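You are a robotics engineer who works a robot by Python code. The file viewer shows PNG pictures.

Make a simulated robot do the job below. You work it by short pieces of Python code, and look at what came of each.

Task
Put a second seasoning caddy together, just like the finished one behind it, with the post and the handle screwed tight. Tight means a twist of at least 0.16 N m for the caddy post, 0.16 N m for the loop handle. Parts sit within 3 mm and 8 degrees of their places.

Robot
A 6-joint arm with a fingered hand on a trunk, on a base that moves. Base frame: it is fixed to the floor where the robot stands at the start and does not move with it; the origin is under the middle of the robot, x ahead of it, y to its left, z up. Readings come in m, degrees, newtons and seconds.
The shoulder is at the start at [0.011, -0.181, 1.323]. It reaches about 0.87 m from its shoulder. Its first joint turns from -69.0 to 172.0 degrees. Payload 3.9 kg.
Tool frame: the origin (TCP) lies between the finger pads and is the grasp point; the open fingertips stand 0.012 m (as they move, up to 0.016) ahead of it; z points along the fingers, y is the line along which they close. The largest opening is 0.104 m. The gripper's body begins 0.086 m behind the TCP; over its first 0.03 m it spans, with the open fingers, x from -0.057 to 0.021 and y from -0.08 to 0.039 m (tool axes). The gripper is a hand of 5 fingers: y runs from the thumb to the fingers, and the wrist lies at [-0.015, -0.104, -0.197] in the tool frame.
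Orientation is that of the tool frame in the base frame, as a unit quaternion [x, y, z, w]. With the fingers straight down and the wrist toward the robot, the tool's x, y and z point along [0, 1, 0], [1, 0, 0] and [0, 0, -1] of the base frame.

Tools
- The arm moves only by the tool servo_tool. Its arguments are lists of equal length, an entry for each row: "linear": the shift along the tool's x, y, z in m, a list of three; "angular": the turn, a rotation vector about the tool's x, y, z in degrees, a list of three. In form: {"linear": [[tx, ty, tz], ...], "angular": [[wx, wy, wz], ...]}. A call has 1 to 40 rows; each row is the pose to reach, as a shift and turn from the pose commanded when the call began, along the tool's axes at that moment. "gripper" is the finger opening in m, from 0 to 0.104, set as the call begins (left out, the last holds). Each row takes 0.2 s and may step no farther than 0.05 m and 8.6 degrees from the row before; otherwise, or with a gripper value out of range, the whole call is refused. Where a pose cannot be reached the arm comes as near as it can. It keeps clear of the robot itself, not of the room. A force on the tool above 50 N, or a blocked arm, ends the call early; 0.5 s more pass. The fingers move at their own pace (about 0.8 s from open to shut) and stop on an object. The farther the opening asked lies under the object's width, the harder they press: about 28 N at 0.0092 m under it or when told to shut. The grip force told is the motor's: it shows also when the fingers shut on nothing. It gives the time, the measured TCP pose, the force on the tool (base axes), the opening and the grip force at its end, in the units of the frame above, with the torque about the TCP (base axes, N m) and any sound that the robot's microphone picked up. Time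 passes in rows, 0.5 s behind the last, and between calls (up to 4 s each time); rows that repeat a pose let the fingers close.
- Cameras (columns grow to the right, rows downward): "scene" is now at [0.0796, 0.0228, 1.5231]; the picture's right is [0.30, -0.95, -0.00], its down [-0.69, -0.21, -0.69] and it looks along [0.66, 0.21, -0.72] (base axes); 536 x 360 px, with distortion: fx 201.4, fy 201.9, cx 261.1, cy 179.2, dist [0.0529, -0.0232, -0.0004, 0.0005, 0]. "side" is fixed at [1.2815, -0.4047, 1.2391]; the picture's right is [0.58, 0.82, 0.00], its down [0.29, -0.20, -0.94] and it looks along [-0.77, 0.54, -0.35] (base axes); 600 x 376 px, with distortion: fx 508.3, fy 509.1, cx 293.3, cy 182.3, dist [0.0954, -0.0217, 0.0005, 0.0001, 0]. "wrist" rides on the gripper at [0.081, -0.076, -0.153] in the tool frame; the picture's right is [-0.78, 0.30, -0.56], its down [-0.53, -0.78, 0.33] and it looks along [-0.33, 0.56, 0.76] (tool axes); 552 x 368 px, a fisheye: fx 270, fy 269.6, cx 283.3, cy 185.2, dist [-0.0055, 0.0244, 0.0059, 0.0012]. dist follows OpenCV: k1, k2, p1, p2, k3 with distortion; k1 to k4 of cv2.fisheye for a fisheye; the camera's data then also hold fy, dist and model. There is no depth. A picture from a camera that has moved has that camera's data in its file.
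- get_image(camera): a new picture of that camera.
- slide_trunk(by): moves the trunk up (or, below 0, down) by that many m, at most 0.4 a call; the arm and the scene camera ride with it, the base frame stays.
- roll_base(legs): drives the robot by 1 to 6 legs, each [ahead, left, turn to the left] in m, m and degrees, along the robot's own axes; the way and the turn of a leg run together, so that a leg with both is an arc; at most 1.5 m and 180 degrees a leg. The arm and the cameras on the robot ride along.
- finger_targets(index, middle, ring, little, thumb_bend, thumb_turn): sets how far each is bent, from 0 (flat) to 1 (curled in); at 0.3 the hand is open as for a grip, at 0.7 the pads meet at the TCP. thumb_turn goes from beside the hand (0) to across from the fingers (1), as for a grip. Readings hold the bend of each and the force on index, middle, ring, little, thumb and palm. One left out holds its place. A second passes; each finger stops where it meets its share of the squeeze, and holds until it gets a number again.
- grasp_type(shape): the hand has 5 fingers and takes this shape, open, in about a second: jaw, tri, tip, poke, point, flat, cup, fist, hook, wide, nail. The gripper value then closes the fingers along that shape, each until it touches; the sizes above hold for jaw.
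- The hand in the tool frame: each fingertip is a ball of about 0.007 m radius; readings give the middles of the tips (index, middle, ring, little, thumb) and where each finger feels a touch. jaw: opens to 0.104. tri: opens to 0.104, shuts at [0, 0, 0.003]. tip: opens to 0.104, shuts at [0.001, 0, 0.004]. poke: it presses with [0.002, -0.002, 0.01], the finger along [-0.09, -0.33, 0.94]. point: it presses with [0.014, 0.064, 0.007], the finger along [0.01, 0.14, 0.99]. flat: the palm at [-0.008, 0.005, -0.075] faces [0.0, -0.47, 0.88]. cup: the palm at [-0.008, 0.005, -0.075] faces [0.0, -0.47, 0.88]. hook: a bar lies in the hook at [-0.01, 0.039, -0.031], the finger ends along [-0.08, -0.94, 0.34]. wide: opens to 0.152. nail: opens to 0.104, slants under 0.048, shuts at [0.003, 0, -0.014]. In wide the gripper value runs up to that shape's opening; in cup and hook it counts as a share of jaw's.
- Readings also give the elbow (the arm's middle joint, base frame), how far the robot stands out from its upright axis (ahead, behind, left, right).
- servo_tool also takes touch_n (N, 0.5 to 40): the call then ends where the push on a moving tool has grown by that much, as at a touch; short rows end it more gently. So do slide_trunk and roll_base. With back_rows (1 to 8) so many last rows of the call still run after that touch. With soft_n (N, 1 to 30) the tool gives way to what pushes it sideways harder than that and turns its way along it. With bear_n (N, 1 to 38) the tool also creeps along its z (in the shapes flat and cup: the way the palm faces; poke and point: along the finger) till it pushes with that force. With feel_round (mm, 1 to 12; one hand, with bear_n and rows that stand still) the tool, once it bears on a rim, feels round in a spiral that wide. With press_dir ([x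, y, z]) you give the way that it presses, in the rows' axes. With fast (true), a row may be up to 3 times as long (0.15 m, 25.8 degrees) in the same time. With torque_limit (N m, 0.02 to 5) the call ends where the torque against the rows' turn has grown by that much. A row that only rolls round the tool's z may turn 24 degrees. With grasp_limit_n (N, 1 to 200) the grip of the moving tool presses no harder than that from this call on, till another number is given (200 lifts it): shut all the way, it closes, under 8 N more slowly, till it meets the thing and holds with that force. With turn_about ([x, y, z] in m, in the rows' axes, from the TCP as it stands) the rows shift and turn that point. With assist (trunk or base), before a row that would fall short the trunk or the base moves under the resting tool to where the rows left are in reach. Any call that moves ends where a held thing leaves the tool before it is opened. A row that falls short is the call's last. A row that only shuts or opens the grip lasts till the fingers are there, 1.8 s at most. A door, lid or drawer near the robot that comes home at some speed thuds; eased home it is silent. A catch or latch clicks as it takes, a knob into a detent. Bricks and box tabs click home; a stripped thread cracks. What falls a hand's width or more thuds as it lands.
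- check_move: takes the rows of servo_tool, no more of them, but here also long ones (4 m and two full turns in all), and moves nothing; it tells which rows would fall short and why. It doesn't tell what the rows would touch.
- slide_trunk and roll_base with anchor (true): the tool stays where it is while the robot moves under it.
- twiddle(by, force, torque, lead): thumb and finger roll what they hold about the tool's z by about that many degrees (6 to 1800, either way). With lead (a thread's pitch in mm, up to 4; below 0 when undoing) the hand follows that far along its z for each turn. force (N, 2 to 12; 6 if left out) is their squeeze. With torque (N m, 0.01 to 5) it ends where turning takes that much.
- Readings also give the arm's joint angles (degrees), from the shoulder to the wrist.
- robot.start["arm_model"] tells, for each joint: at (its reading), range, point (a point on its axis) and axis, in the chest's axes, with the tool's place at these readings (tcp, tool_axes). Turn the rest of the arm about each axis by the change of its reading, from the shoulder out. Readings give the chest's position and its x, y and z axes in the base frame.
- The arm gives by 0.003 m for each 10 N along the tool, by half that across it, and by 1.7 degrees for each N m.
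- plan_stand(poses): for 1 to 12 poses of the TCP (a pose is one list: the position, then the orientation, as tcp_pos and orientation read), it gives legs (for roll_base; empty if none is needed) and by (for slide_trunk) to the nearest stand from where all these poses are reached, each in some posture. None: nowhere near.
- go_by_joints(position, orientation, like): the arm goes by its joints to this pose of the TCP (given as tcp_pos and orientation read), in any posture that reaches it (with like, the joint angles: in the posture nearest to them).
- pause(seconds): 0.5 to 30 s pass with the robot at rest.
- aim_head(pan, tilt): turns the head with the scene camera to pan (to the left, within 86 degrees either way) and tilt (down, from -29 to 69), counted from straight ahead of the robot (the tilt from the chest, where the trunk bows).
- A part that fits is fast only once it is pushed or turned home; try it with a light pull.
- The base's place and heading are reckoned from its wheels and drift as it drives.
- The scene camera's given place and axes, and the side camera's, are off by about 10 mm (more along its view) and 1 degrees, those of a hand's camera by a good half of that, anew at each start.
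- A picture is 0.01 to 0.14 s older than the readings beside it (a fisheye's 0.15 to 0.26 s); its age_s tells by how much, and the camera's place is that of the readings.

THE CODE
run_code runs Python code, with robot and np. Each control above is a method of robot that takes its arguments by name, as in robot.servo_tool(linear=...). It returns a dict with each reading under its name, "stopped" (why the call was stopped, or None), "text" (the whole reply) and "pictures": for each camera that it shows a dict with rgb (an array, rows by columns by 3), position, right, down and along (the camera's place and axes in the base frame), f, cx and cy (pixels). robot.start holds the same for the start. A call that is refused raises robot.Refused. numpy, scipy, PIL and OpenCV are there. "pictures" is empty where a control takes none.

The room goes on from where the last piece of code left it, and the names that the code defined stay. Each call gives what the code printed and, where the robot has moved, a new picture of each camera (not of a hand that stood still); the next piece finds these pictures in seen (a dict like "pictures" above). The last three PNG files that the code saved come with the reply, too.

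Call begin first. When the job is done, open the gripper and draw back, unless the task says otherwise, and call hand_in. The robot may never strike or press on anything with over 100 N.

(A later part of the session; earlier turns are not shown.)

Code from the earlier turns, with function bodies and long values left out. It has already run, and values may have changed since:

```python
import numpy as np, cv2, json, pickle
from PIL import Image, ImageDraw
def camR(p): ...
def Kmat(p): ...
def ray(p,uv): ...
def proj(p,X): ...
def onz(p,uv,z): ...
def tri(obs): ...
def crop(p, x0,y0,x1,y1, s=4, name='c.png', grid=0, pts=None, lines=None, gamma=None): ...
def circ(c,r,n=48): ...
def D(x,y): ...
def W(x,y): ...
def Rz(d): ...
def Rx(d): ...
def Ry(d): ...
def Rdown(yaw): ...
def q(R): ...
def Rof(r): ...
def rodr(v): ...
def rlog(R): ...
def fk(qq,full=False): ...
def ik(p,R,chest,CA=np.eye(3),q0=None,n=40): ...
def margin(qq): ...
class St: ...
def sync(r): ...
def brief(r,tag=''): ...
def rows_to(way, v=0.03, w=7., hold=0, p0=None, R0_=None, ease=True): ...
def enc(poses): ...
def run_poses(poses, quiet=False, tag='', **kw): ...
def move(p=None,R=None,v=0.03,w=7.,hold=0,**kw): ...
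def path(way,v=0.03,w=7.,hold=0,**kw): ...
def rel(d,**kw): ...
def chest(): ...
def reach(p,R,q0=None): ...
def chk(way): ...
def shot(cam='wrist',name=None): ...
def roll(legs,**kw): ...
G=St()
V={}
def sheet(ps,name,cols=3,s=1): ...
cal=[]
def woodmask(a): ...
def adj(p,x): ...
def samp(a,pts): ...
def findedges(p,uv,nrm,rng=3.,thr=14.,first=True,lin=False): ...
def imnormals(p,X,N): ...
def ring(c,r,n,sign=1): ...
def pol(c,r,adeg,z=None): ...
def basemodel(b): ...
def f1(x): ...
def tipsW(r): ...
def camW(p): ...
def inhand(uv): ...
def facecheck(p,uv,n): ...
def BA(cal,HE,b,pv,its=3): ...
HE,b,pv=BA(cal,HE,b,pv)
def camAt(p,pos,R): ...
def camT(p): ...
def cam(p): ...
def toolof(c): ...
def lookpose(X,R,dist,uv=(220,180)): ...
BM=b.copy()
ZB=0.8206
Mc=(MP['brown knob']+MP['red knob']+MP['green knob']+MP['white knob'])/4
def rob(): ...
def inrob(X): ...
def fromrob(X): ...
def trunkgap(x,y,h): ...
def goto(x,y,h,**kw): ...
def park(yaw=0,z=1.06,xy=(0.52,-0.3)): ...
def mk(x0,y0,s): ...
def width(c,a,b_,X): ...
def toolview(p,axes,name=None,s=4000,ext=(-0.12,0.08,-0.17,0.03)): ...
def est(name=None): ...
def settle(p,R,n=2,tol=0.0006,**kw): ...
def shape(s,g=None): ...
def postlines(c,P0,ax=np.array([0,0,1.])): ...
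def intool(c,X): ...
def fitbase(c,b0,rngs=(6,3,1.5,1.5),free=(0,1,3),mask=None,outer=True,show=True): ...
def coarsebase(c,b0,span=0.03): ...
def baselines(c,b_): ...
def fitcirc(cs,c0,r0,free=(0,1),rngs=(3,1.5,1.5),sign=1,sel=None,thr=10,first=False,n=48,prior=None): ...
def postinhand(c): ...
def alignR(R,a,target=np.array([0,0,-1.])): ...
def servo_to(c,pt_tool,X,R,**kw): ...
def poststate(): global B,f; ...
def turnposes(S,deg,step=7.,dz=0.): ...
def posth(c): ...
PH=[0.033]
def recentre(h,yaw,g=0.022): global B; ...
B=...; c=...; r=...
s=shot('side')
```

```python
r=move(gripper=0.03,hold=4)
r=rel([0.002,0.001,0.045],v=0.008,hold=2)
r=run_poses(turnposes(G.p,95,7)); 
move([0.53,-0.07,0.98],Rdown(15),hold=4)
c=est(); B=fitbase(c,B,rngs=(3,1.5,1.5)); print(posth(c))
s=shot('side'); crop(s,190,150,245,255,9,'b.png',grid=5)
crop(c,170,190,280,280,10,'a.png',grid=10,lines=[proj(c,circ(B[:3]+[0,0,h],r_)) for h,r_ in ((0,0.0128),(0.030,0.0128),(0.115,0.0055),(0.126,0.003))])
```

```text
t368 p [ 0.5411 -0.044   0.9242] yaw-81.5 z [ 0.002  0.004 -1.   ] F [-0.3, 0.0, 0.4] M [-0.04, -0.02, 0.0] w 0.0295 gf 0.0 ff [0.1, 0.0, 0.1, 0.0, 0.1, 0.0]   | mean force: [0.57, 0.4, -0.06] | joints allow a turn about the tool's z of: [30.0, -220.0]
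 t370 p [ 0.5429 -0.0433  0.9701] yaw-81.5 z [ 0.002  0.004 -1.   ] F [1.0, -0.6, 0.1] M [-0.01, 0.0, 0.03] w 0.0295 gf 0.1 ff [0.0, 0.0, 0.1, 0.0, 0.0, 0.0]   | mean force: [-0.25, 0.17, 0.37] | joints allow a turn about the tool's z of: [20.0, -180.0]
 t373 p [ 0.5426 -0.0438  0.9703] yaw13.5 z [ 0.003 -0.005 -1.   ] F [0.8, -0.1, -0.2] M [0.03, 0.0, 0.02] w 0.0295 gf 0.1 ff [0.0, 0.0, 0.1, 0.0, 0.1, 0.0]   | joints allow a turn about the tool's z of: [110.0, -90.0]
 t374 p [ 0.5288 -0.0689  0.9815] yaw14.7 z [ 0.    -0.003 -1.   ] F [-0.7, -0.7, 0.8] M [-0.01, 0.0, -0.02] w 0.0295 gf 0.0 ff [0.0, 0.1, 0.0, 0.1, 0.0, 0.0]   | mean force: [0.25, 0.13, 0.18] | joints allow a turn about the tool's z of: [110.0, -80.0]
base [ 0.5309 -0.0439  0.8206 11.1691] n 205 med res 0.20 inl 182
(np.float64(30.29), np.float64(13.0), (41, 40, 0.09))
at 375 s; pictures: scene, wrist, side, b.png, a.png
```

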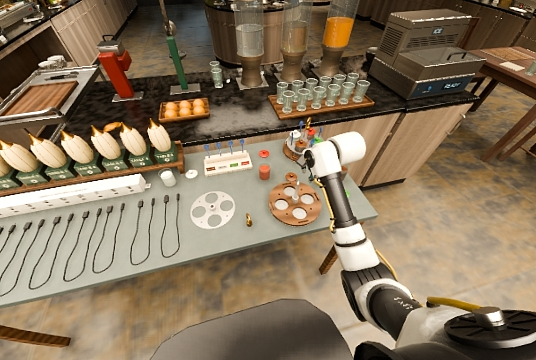

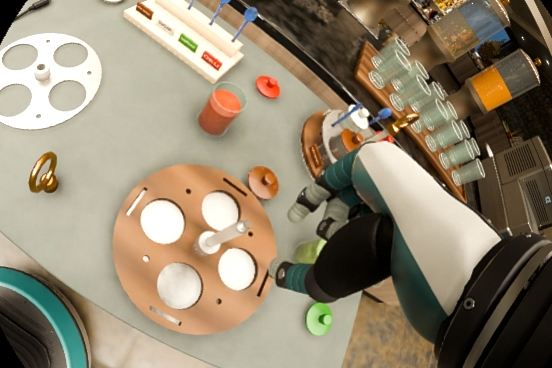

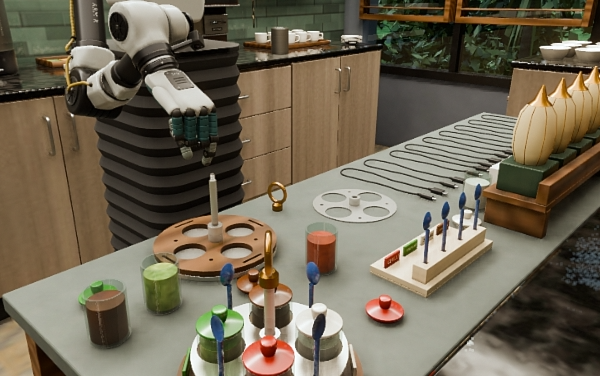

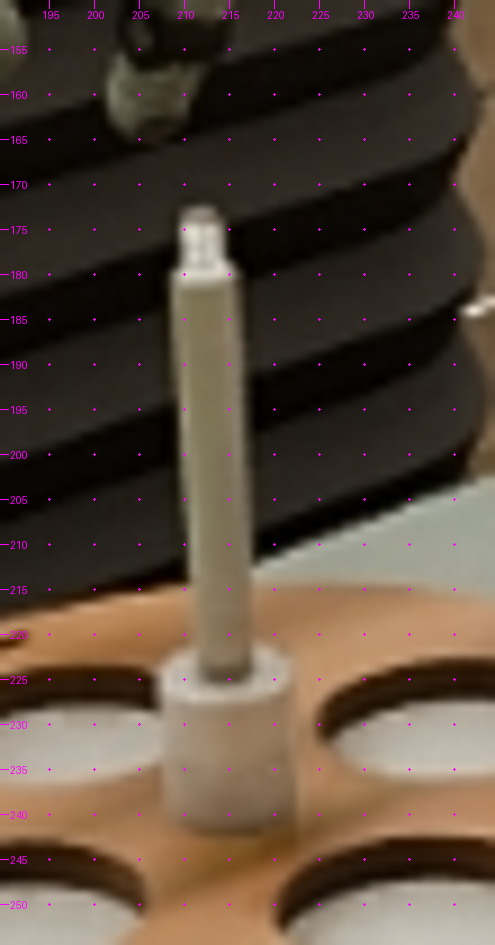

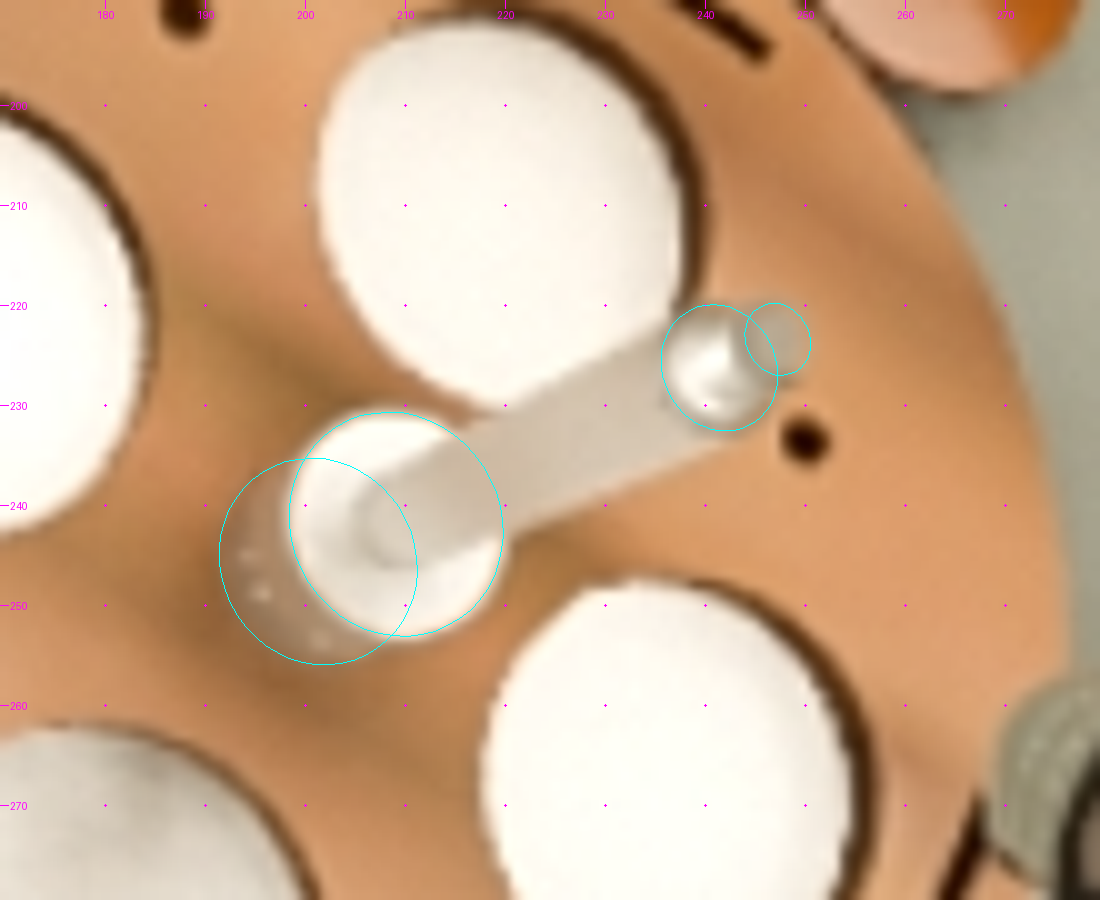

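```python
shape('tri',0.045)
Rt=Rdown(25)@Ry(28)
pt=np.array([0,0,0.0035])
Xg=B[:3]+[0,0,0.019]
pg=Xg-Rt@pt
side_dir=Rdown(25)@[-1,0,0]
pre=pg+side_dir*0.045+[0,0,0.02]
print(chk([(pre+[0,0,0.12],Rt),(pre,Rt),(pg,Rt)]),reach(Xg+Rz(-50)@(pg-Xg),Rz(-50)@Rt))
path([(pre+[0,0,0.13],Rt)],quiet=True)
move(pre,Rt,v=0.012,hold=3,touch_n=4)
c=est(); B=fitbase(c,B,rngs=(3,1.5,1.5))
Xg=B[:3]+[0,0,0.019]
servo_to(c,pt,Xg+[0,0,0.003],Rt,v=0.004,hold=3,touch_n=4,quiet=False)
c=est(); B=fitbase(c,B,rngs=(3,1.5,1.5)); print(intool(c,B[:3]+[0,0,0.019])*1000)
s=shot('side'); crop(s,140,130,280,270,6,'b.png',grid=10)
```

```text
(np.float64(0.0), np.float64(31.0), array([ 19.,  23.,   0.,  75.,  59., -68., -16.])) (array([  4.,   9.,   0.,  93.,   5., -52.,  47.]), np.float64(0.0), np.float64(32.0))
 t385 p [ 0.55   -0.0854  0.8641] yaw24.8 z [-0.199  0.424 -0.883] F [0.2, -0.1, -0.1] M [-0.01, 0.01, 0.01] w 0.0452 gf 0.1 ff [0.0, 0.0, 0.0, 0.0, 0.1, 0.0]   | mean force: [0.16, -0.04, 0.07] | joints allow a turn about the tool's z of: [130.0, -30.0]
base [ 0.5321 -0.0435  0.8206 11.1895] n 163 med res 0.31 inl 119
 t388 p [ 0.5332 -0.0461  0.8439] yaw25.1 z [-0.198  0.423 -0.884] F [-0.3, 0.5, 0.0] M [-0.02, 0.02, 0.03] w 0.0452 gf 0.0 ff [0.0, 0.0, 0.0, 0.0, 0.0, 0.0]   | mean force: [-0.12, 0.09, 0.01] | joints allow a turn about the tool's z of: [130.0, -40.0]
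base [ 0.5312 -0.0433  0.8206 11.2788] n 109 med res 0.23 inl 90
[ 0.4493 -0.5574  5.5175]
at 388 s; pictures: scene, wrist, side, b.png
```

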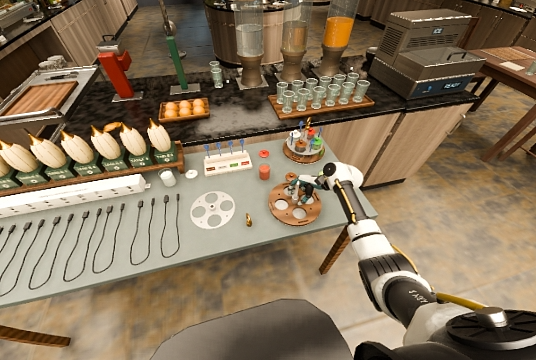

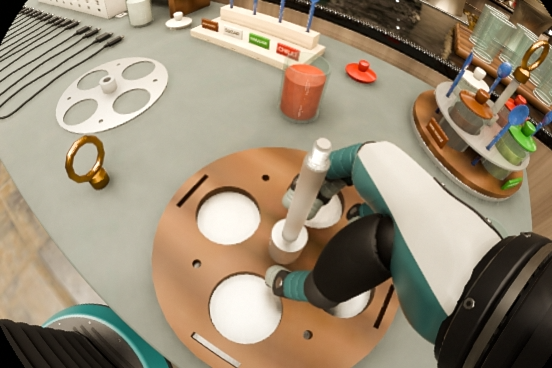

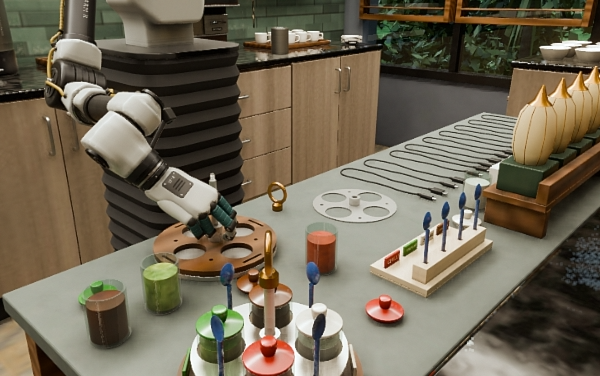

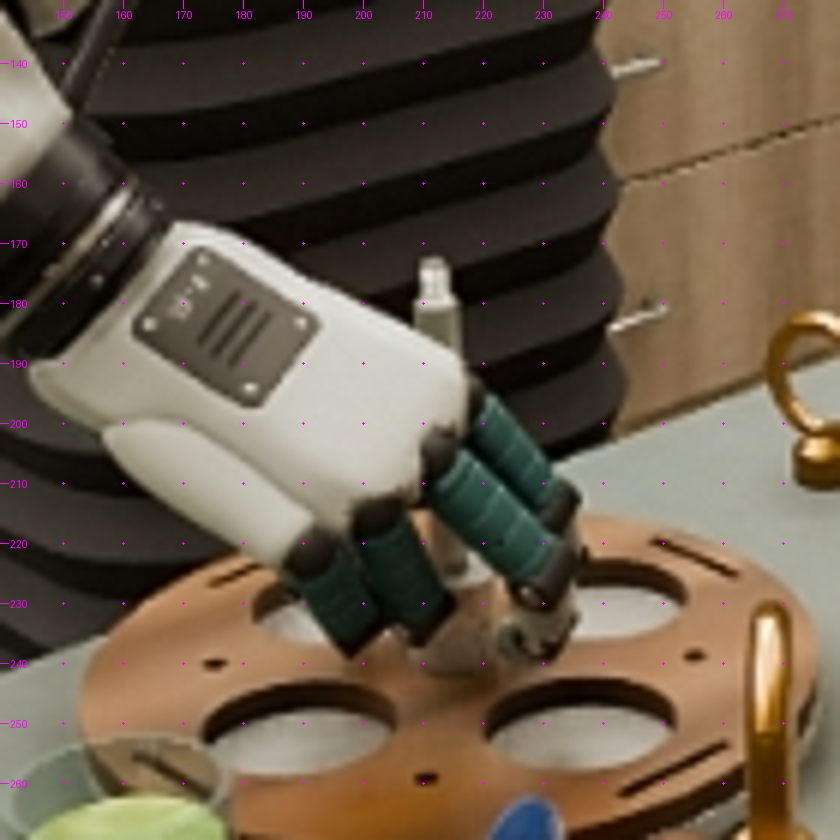

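```python
def wrench(n=4,show=True):
    Fs=[];Ms=[]
    for i in range(n):
        r=robot.pause(seconds=0.5); G.last=r; Fs.append(r.get('mean force',r['contact_force'])); Ms.append(r['moment'])
    F,M=np.mean(Fs,0),np.mean(Ms,0); Ma=M+np.cross(np.array(r['tcp_pos'])-[B[0],B[1],r['tcp_pos'][2]],F)
    if show: print('F',F.round(2),'M',M.round(3),'Mz about axis %.3f'%Ma[2],'ff',r['finger forces'],'w',r['gripper_width'],r.get('sound',''))
    return F,Ma
servo_to(c,pt,B[:3]+[0,0,0.018],Rt,v=0.003,hold=2)
wrench(6)
r=move(gripper=0.0,grasp_limit_n=8,hold=8); 
r=move(gripper=0.0,grasp_limit_n=26,hold=4); print(r['fingertips']); wrench()
r=rel([0,0,-0.002],v=0.001,hold=2,quiet=True); wrench()
S=G.p+G.R@pt
for k in range(4):
    r=run_poses(turnposes(S,-3,1.),torque_limit=0.15,quiet=True); print(r['stopped'],'yaw',np.degrees(np.arctan2(Rof(r)[1,1],Rof(r)[0,1])).round(1)); F,M=wrench()
    if abs(M[2])>0.2: break
c=est(); B=fitbase(c,B,rngs=(3,1.5,1.5))
```

```text
F [-0.16  0.07  0.03] M [ 0.002  0.007 -0.008] Mz about axis -0.008 ff [0.0, 0.0, 0.1, 0.0, 0.0, 0.0] w 0.0452 
 t395 p [ 0.5322 -0.0447  0.8414] yaw25.1 z [-0.198  0.423 -0.884] F [0.5, 0.0, 0.9] M [0.0, 0.01, 0.03] w 0.0195 gf 8.1 ff [2.9, 3.8, 0.0, 0.1, 7.2, 0.0]   | mean force: [-0.18, -0.11, 0.0] | touch: [[0.0066, 0.0119, 0.003], [-0.0063, 0.012, 0.0053], None, None, [0.0001, -0.0118, 0.0029]] | joints allow a turn about the tool's z of: [130.0, -40.0]
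 t396 p [ 0.5316 -0.0444  0.8408] yaw25.1 z [-0.198  0.429 -0.881] F [-0.4, -0.4, -0.7] M [-0.04, -0.02, -0.02] w 0.017 gf 26.3 ff [12.4, 15.3, 0.0, 0.0, 25.5, 0.0]   | mean force: [-0.73, -0.86, -0.03] | touch: [[0.0062, 0.0122, 0.0031], [-0.0065, 0.0131, 0.0039], None, None, [0.0002, -0.011, 0.0034]] | joints allow a turn about the tool's z of: [130.0, -40.0]
[[0.0088, 0.0161, 0.0045], [-0.0074, 0.0179, 0.0036], [-0.026, -0.0038, -0.0659], [-0.0367, -0.0051, -0.0705], [0.0008, -0.0166, 0.0037]]
F [-0.74 -1.4   0.02] M [-0.053 -0.003 -0.022] Mz about axis -0.024 ff [12.1, 15.3, 0.0, 0.0, 25.6, 0.0] w 0.017 
F [-0.11 -1.82  1.46] M [-0.005 -0.035  0.005] Mz about axis 0.004 ff [12.0, 15.2, 0.0, 0.0, 25.0, 0.0] w 0.0164 
None yaw 22.0
F [-0.38 -0.99  2.15] M [-0.023 -0.018  0.098] Mz about axis 0.097 ff [12.6, 14.1, 0.0, 0.1, 24.8, 0.1] w 0.0164 
None yaw 19.7
F [ 0.14 -1.06  1.76] M [ 0.    -0.02   0.132] Mz about axis 0.133 ff [12.6, 14.4, 0.0, 0.0, 24.6, 0.0] w 0.0163 
None yaw 16.4
F [-2.13 -0.02  1.56] M [ 0.025 -0.05   0.19 ] Mz about axis 0.189 ff [11.5, 11.1, 0.0, 0.0, 24.8, 0.0] w 0.0164 
None yaw 13.7
F [-1.31  2.83  1.95] M [-0.035 -0.025  0.178] Mz about axis 0.176 ff [13.9, 12.0, 0.1, 0.0, 25.9, 0.1] w 0.0168 
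base [ 0.5311 -0.0426  0.8206 11.3455] n 116 med res 0.16 inl 102
at 413 s; pictures: scene, wrist, side
```

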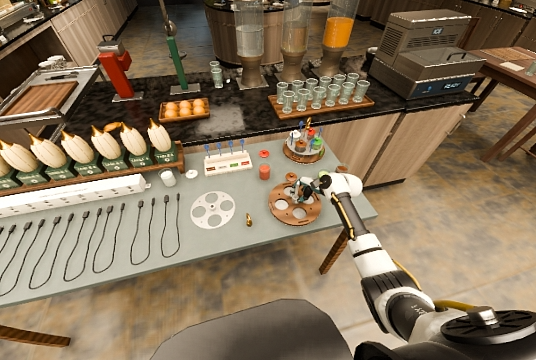

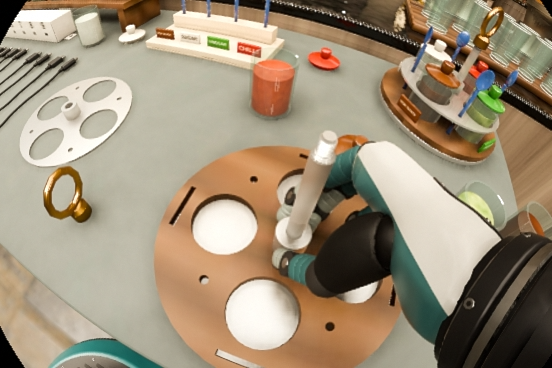

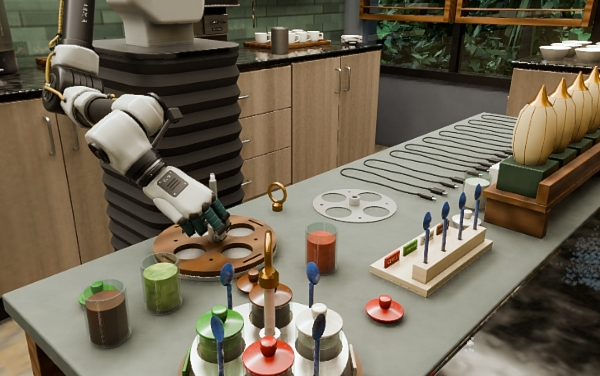

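```python
for k in range(6):
    r=run_poses(turnposes(S,-3,1.),torque_limit=0.15,quiet=True); print(r['stopped'],'yaw',np.degrees(np.arctan2(Rof(r)[1,1],Rof(r)[0,1])).round(1),[ (k_,r[k_]) for k_ in r if 'sound' in k_ or 'hear' in k_]); F,M=wrench(5)
    if abs(M[2])>0.235: break
c=est(); B=fitbase(c,B,rngs=(3,1.5,1.5))
```

```text
None yaw 10.3 []
F [-0.33  0.1   1.39] M [-0.04   0.018  0.12 ] Mz about axis 0.119 ff [14.1, 17.1, 0.0, 0.1, 26.3, 0.0] w 0.0158 
None yaw 7.5 []
F [-0.22  1.38  2.42] M [ 0.018 -0.024  0.214] Mz about axis 0.214 ff [16.5, 12.1, 0.0, 0.1, 25.2, 0.0] w 0.0164 
None yaw 4.7 []
F [0.67 2.75 1.63] M [ 0.002 -0.002  0.236] Mz about axis 0.237 ff [16.9, 16.5, 0.1, 0.1, 25.9, 0.1] w 0.0164 
base [ 0.5315 -0.0428  0.8206 11.1232] n 116 med res 0.23 inl 101
at 423 s; pictures: scene, wrist, side
```

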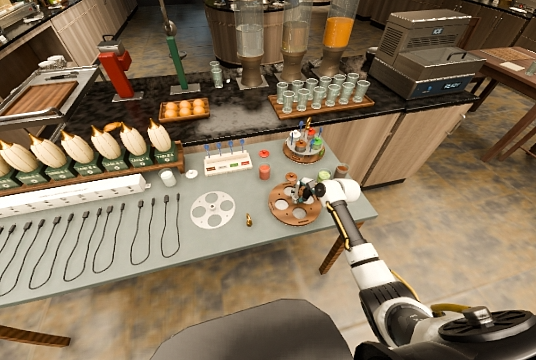

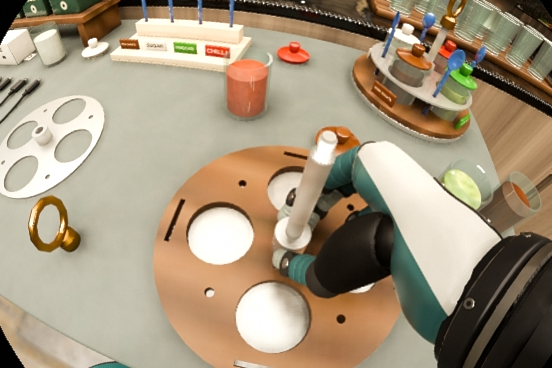

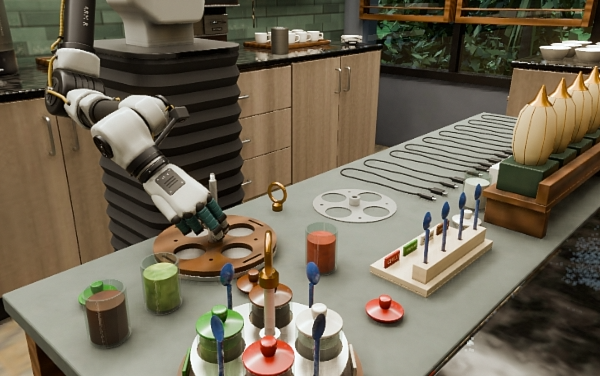

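```python
print(G.last['text'])
r=move(gripper=0.045,hold=5)
sd_=Rdown(4)@[-1,0,0]
rel(sd_*0.035+[0,0,0.02],v=0.008,quiet=True)
rel([0,0,0.12],v=0.02,quiet=True)
move([0.50,-0.10,0.99],Rdown(11),hold=5)
c=est(); B=fitbase(c,B,rngs=(3,1.5,1.5)); print(posth(c))
# slot geometry from the calibration views
def rect(cen,ang,L,Wd,n=(10,2)):
    u=np.array([np.cos(np.radians(ang)),np.sin(np.radians(ang)),0]); t=np.cross([0,0,1.],u); X=[];N=[]
    for sg in (1,-1):
        for s_ in np.linspace(-0.4,0.4,n[0]): X.append(cen+sg*u*Wd/2+t*L*s_); N.append(-sg*u)
        for s_ in np.linspace(-0.15,0.15,n[1]): X.append(cen+sg*t*L/2+u*Wd*s_); N.append(-sg*t)
    return np.array(X),np.array(N)
def ortho(c,cen,z,ang,ext,s=8000):
    a,b_=np.meshgrid(np.arange(-ext[0],ext[0],1/s),np.arange(-ext[1],ext[1],1/s))
    u=np.array([np.cos(np.radians(ang)),np.sin(np.radians(ang)),0]); t=np.cross([0,0,1.],u)
    X=np.array([cen[0],cen[1],z])-a[...,None]*t-b_[...,None]*u
    uv=proj(c,X.reshape(-1,3)).reshape(a.shape+(2,)).astype(np.float32)
    return cv2.remap(c['rgb'],uv[...,0],uv[...,1],cv2.INTER_CUBIC)
prof=[];prof2=[];ims=[]
for i in (0,1,4,5,6,7,8,9,10,12,13):
    ci=adj(adj(cal[i],HE),pv[i]); row=[]
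    for k in range(4):
        o=ortho(ci,pol(BM[:3],0.0955,BM[3]+90*k),BM[2],BM[3]+90*k,(0.028,0.008),5000); row.append(o)
    ims.append(np.hstack(row))
im=Image.fromarray(np.vstack(ims)); dr=ImageDraw.Draw(im)
for i in range(len(ims)):
    for k in range(4): dr.rectangle([280*k+140-100,80*i+40-12.5,280*k+140+100,80*i+40+12.5],outline=(0,255,255))
im.save('a.png')
```

```text
clock: 422.9
tcp_pos: [0.531, -0.0447, 0.8414]
orientation: [0.658, 0.713, 0.168, -0.175]
contact_force: [0.8, 2.8, 1.7]
mean force: [0.81, 2.52, 1.57]
moment: [0.0, -0.03, 0.25]
gripper_width: 0.0164
grip_force: 26.1
shape: tri
bend: [0.63, 0.63, 1.0, 1.0, 0.63, 1.0]
finger forces: [16.9, 16.5, 0.1, 0.1, 25.9, 0.1]
fingertips: [[0.0078, 0.0158, 0.0037], [-0.0094, 0.016, 0.0041], [-0.026, -0.0038, -0.0659], [-0.0367, -0.0051, -0.0705], [-0.0011, -0.0157, 0.0035]]
touch: [[0.0058, 0.012, 0.0027], [-0.0091, 0.0135, 0.0057], -, -, [0.0007, -0.0125, 0.003]]
joint angles: [9.4, 20.1, 0.0, 88.1, 41.8, -56.8, 10.0]
elbow: [0.1202, -0.1448, 1.0198]
trunk travel left (down, up): [-0.425, 0.032]
robot x, y, heading: [-0.0241, 0.1247, 11.2]
stands out: [0.567, 0.312, 0.284, 0.417]
chest position: [-0.0531, 0.1181, 1.3224]
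chest axes: [[0.9814, 0.1919, -0.0041], [-0.1919, 0.9814, 0.0023], [0.0044, -0.0015, 1.0]]
head pan, tilt: [-14.9, 48.1]
 t425 p [ 0.5314 -0.0453  0.8403] yaw4.1 z [-0.027  0.472 -0.881] F [-0.3, 0.2, -0.2] M [-0.01, 0.01, -0.01] w 0.0459 gf 0.0 ff [0.0, 0.1, 0.0, 0.1, 0.0, 0.0]   | mean force: [-0.1, 0.7, 0.33] | joints allow a turn about the tool's z of: [130.0, -70.0]
 t431 p [ 0.5014 -0.0997  0.9906] yaw11.0 z [-0.003 -0.003 -1.   ] F [-0.3, -0.7, 0.8] M [0.04, -0.01, 0.0] w 0.0459 gf 0.1 ff [0.0, 0.0, 0.0, 0.0, 0.1, 0.1]   | mean force: [0.01, -0.21, 0.08] | joints allow a turn about the tool's z of: [100.0, -90.0]
base [ 0.5325 -0.0436  0.8206 11.1071] n 218 med res 0.18 inl 193
(np.float64(30.03), np.float64(13.0), (42, 41, 0.1))
at 431 s; pictures: scene, wrist, side, a.png
```

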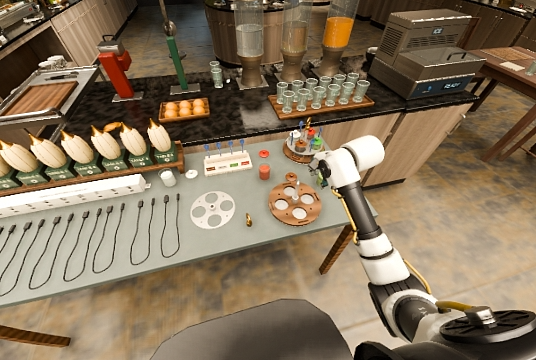

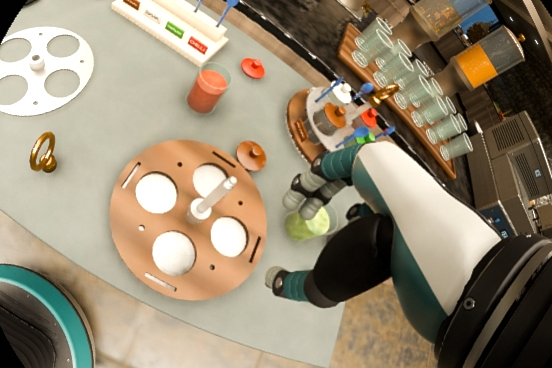

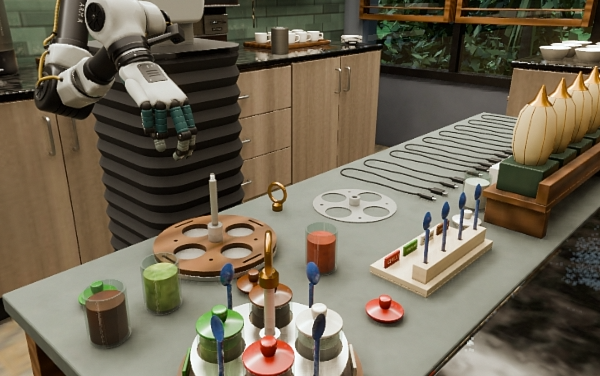

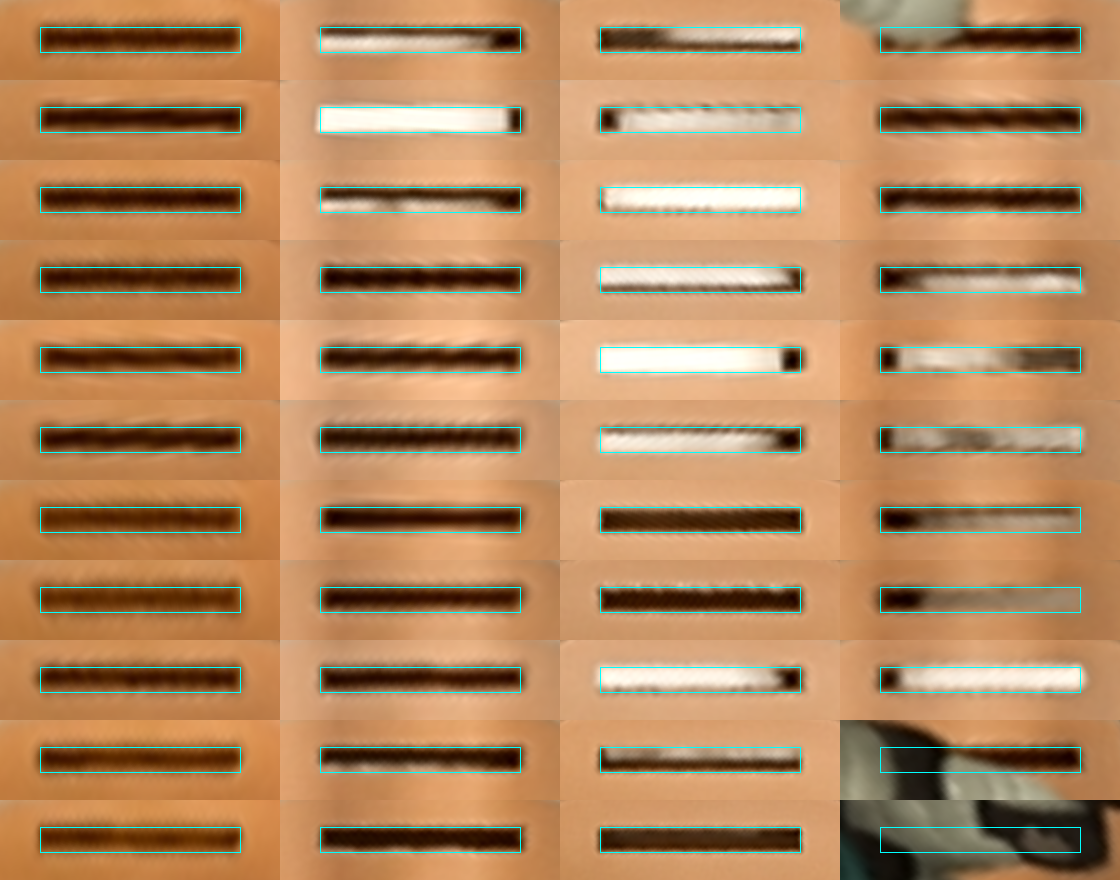

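```python
def unwrap(c,cen,r,z0,z1,a0,a1,s=6000):
    a,z=np.meshgrid(np.radians(np.arange(a0,a1,np.degrees(1/s/r))),np.arange(z1,z0,-1/s))
    X=np.stack([cen[0]+r*np.cos(a),cen[1]+r*np.sin(a),z],-1)
    uv=proj(c,X.reshape(-1,3)).reshape(a.shape+(2,)).astype(np.float32)
    o=cv2.remap(c['rgb'],uv[...,0],uv[...,1],cv2.INTER_CUBIC); o=(255*(o/255.)**0.6).astype(np.uint8)
    im=Image.fromarray(o); dr=ImageDraw.Draw(im)
    for d in range(int(a0),int(a1),10): dr.text((np.radians(d-a0)*r*s,0),'|%d'%d,fill=(0,255,255))
    return im
ims=[unwrap(cam(V[k]),Mc,0.1075,0.80,0.83,90,270,4500) for k in ('m3','m4','m5')]
ims+=[unwrap(adj(adj(cal[i],HE),pv[i]),BM,0.1075,0.80,0.83,120,300,4500) for i in (8,9,15,17)]
sheet(ims,'a.png',1)
sheet([ortho(cam(V['m0']),Mc,ZB,11,(0.115,0.115),3000),ortho(adj(cal[11],HE),BM,ZB,11,(0.115,0.115),3000)],'b.png',2)
crop(V['s_side'],145,205,290,290,9,'c.png',gamma=0.7)
```

```text
at 431 s; pictures: a.png, b.png, c.png
```

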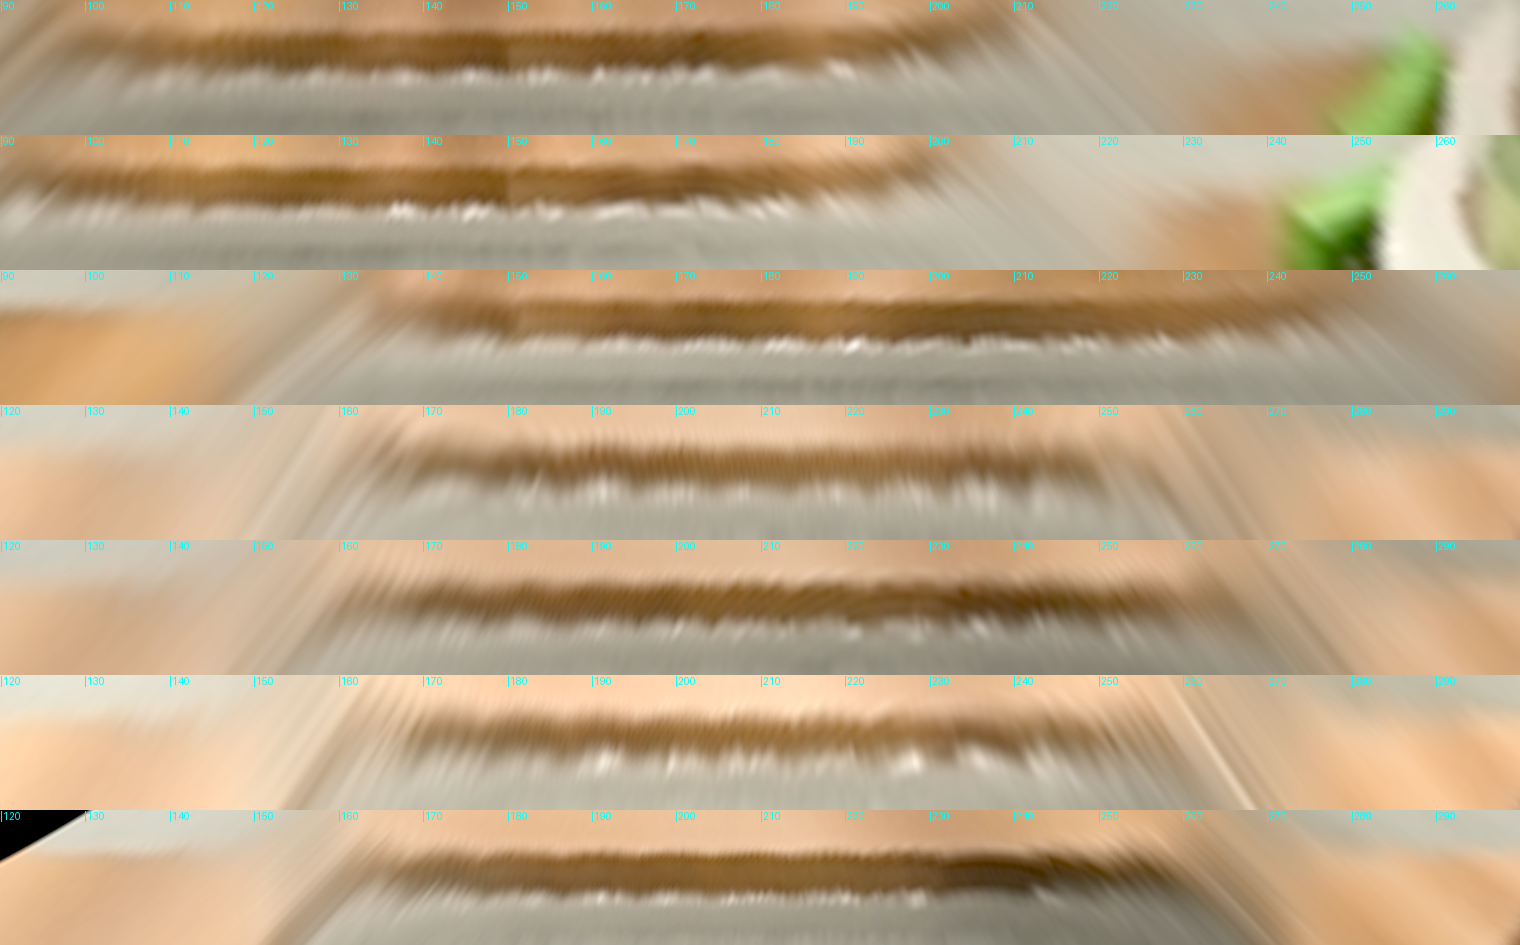

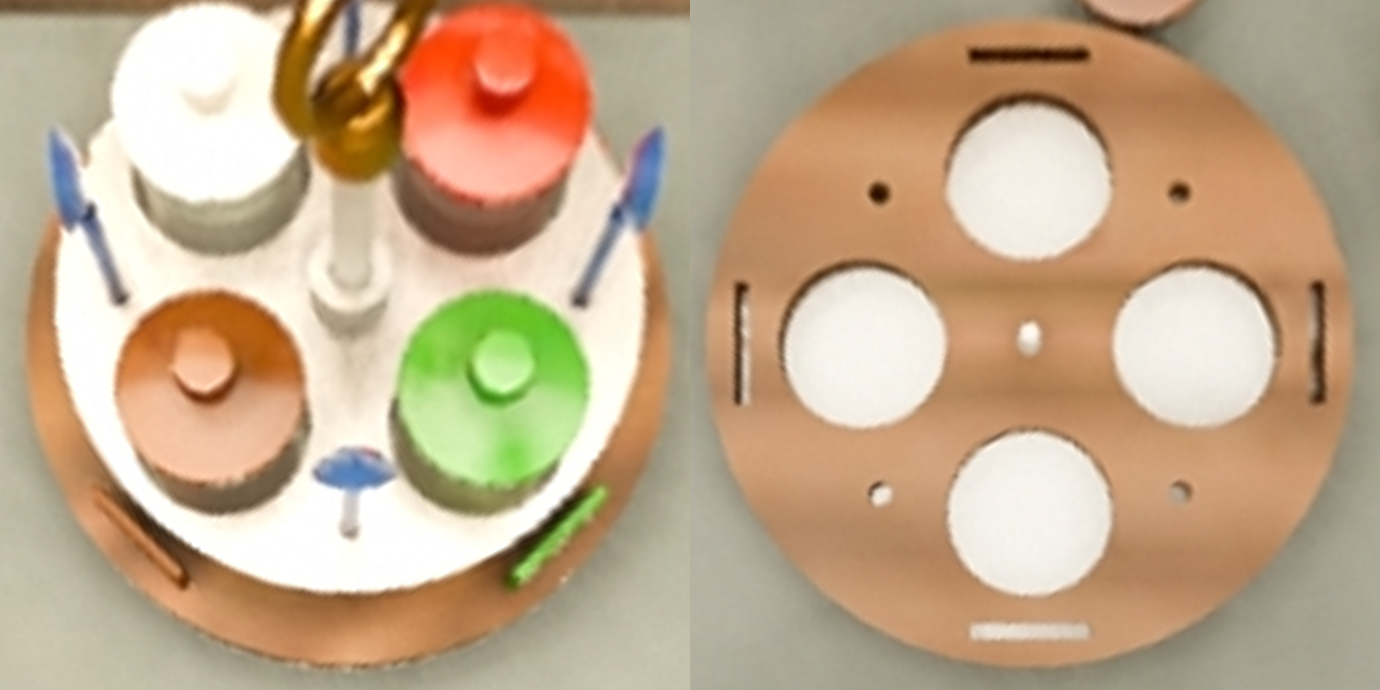

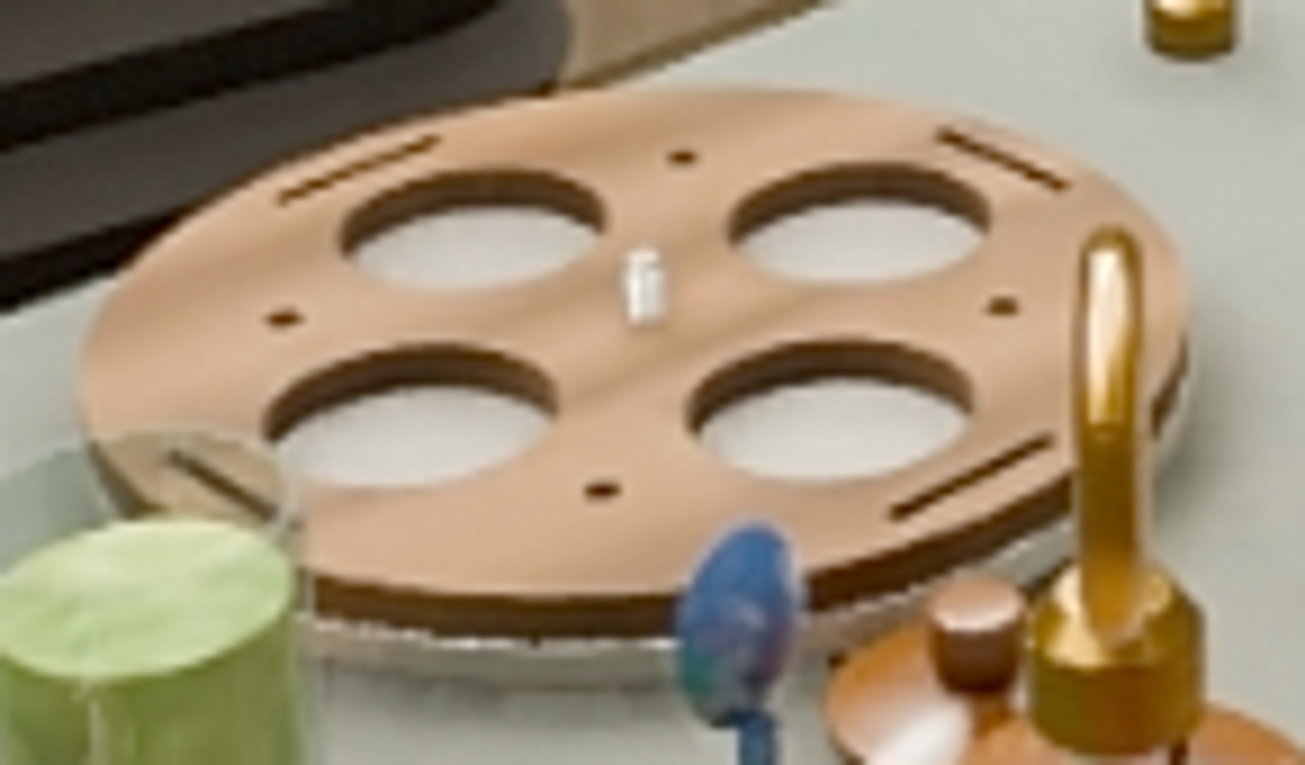

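```python
def standfor(X,xy,h=11.5):
    s=np.array([X[0],X[1],0])-Rz(h)@[xy[0],xy[1],0]; return s[0],s[1],h
def U(a): return np.array([np.cos(np.radians(a)),np.sin(np.radians(a)),0])
LL,LT,LH=0.040,0.004,0.026
def boxedges(T,R,dims=None):
    """label: origin at the middle of the top face; local x along, y normal, z down. returns segments"""
    L,W_,H=(LL,LT,LH) if dims is None else dims
    C=lambda i,j,k:T+R@np.array([i*L/2,j*W_/2,k*H])
    S=[]
    for j in (-1,1):
        for k in (0,1): S.append((C(-1,j,k),C(1,j,k),[(1,j),(2,2*k-1)]))
    for i in (-1,1):
        for k in (0,1): S.append((C(i,-1,k),C(i,1,k),[(0,i),(2,2*k-1)]))
        for j in (-1,1): S.append((C(i,j,0),C(i,j,1),[(0,i),(1,j)]))
    return S
def boxlines(c,T,R,dims=None,sil=False):
    out=[]
    for a,b_,fs in boxedges(T,R,dims):
        v=c['position']-(a+b_)/2; vis=[sg*(R[:,ax]@v)>0 for ax,sg in fs]
        if (sum(vis)==1) or (sum(vis)==2 and not sil): out.append(proj(c,np.linspace(a,b_,5)))
    return out
park(z=1.03,xy=(0.55,-0.28))
shape('tri',0.016)
RL={'green':np.array([0.7599,0.216,0.8307])}
for n,k in (('red',-1),('white',1),('brown',2)): RL[n]=RL['green']+k*0.055*U(101)
print(RL)
r=goto(*standfor(RL['red'],(0.61,-0.28)))
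move(RL['red']+[-0.03,-0.045,0.10],Rdown(11),v=0.02,hold=4)
c=est('rack0')
crop(c,130,90,330,290,6,'a.png',grid=10,lines=sum([boxlines(c,RL[n],Rdown(11),(LL,LT,0.017)) for n in RL],[]))
```

```text
t433 p [ 0.5702 -0.0415  1.0294] yaw11.0 z [-0.001 -0.002 -1.   ] F [0.0, -0.6, 0.1] M [0.03, 0.0, 0.0] w 0.0459 gf 0.0 ff [0.1, 0.1, 0.0, 0.0, 0.0, 0.0]   | joints allow a turn about the tool's z of: [100.0, -80.0]
{'green': array([0.7599, 0.216 , 0.8307]), 'red': array([0.7704, 0.162 , 0.8307]), 'white': array([0.7494, 0.27  , 0.8307]), 'brown': array([0.7389, 0.324 , 0.8307])}
roll t439 p [0.7141 0.157  1.0307] yaw11.4 z [ 0.002 -0.001 -1.   ] F [0.4, 0.6, 0.3] M [-0.01, 0.02, 0.02] w 0.0161 gf 0.2 ff [0.0, 0.1, 0.0, 0.1, 0.0, 0.0]  
  base [0.117, 0.3218, 11.6] q [29.4, 9.4, 0.0, 101.9, 9.2, -93.8, 1.8]
 t441 p [0.7395 0.1165 0.9317] yaw11.0 z [-0.002  0.001 -1.   ] F [0.3, 0.5, 0.0] M [0.02, -0.01, 0.01] w 0.0161 gf 0.1 ff [0.0, 0.0, 0.0, 0.1, 0.1, 0.1]   | mean force: [0.2, -0.12, 0.14] | joints allow a turn about the tool's z of: [120.0, -80.0]
at 441 s; pictures: scene, wrist, side, a.png
```

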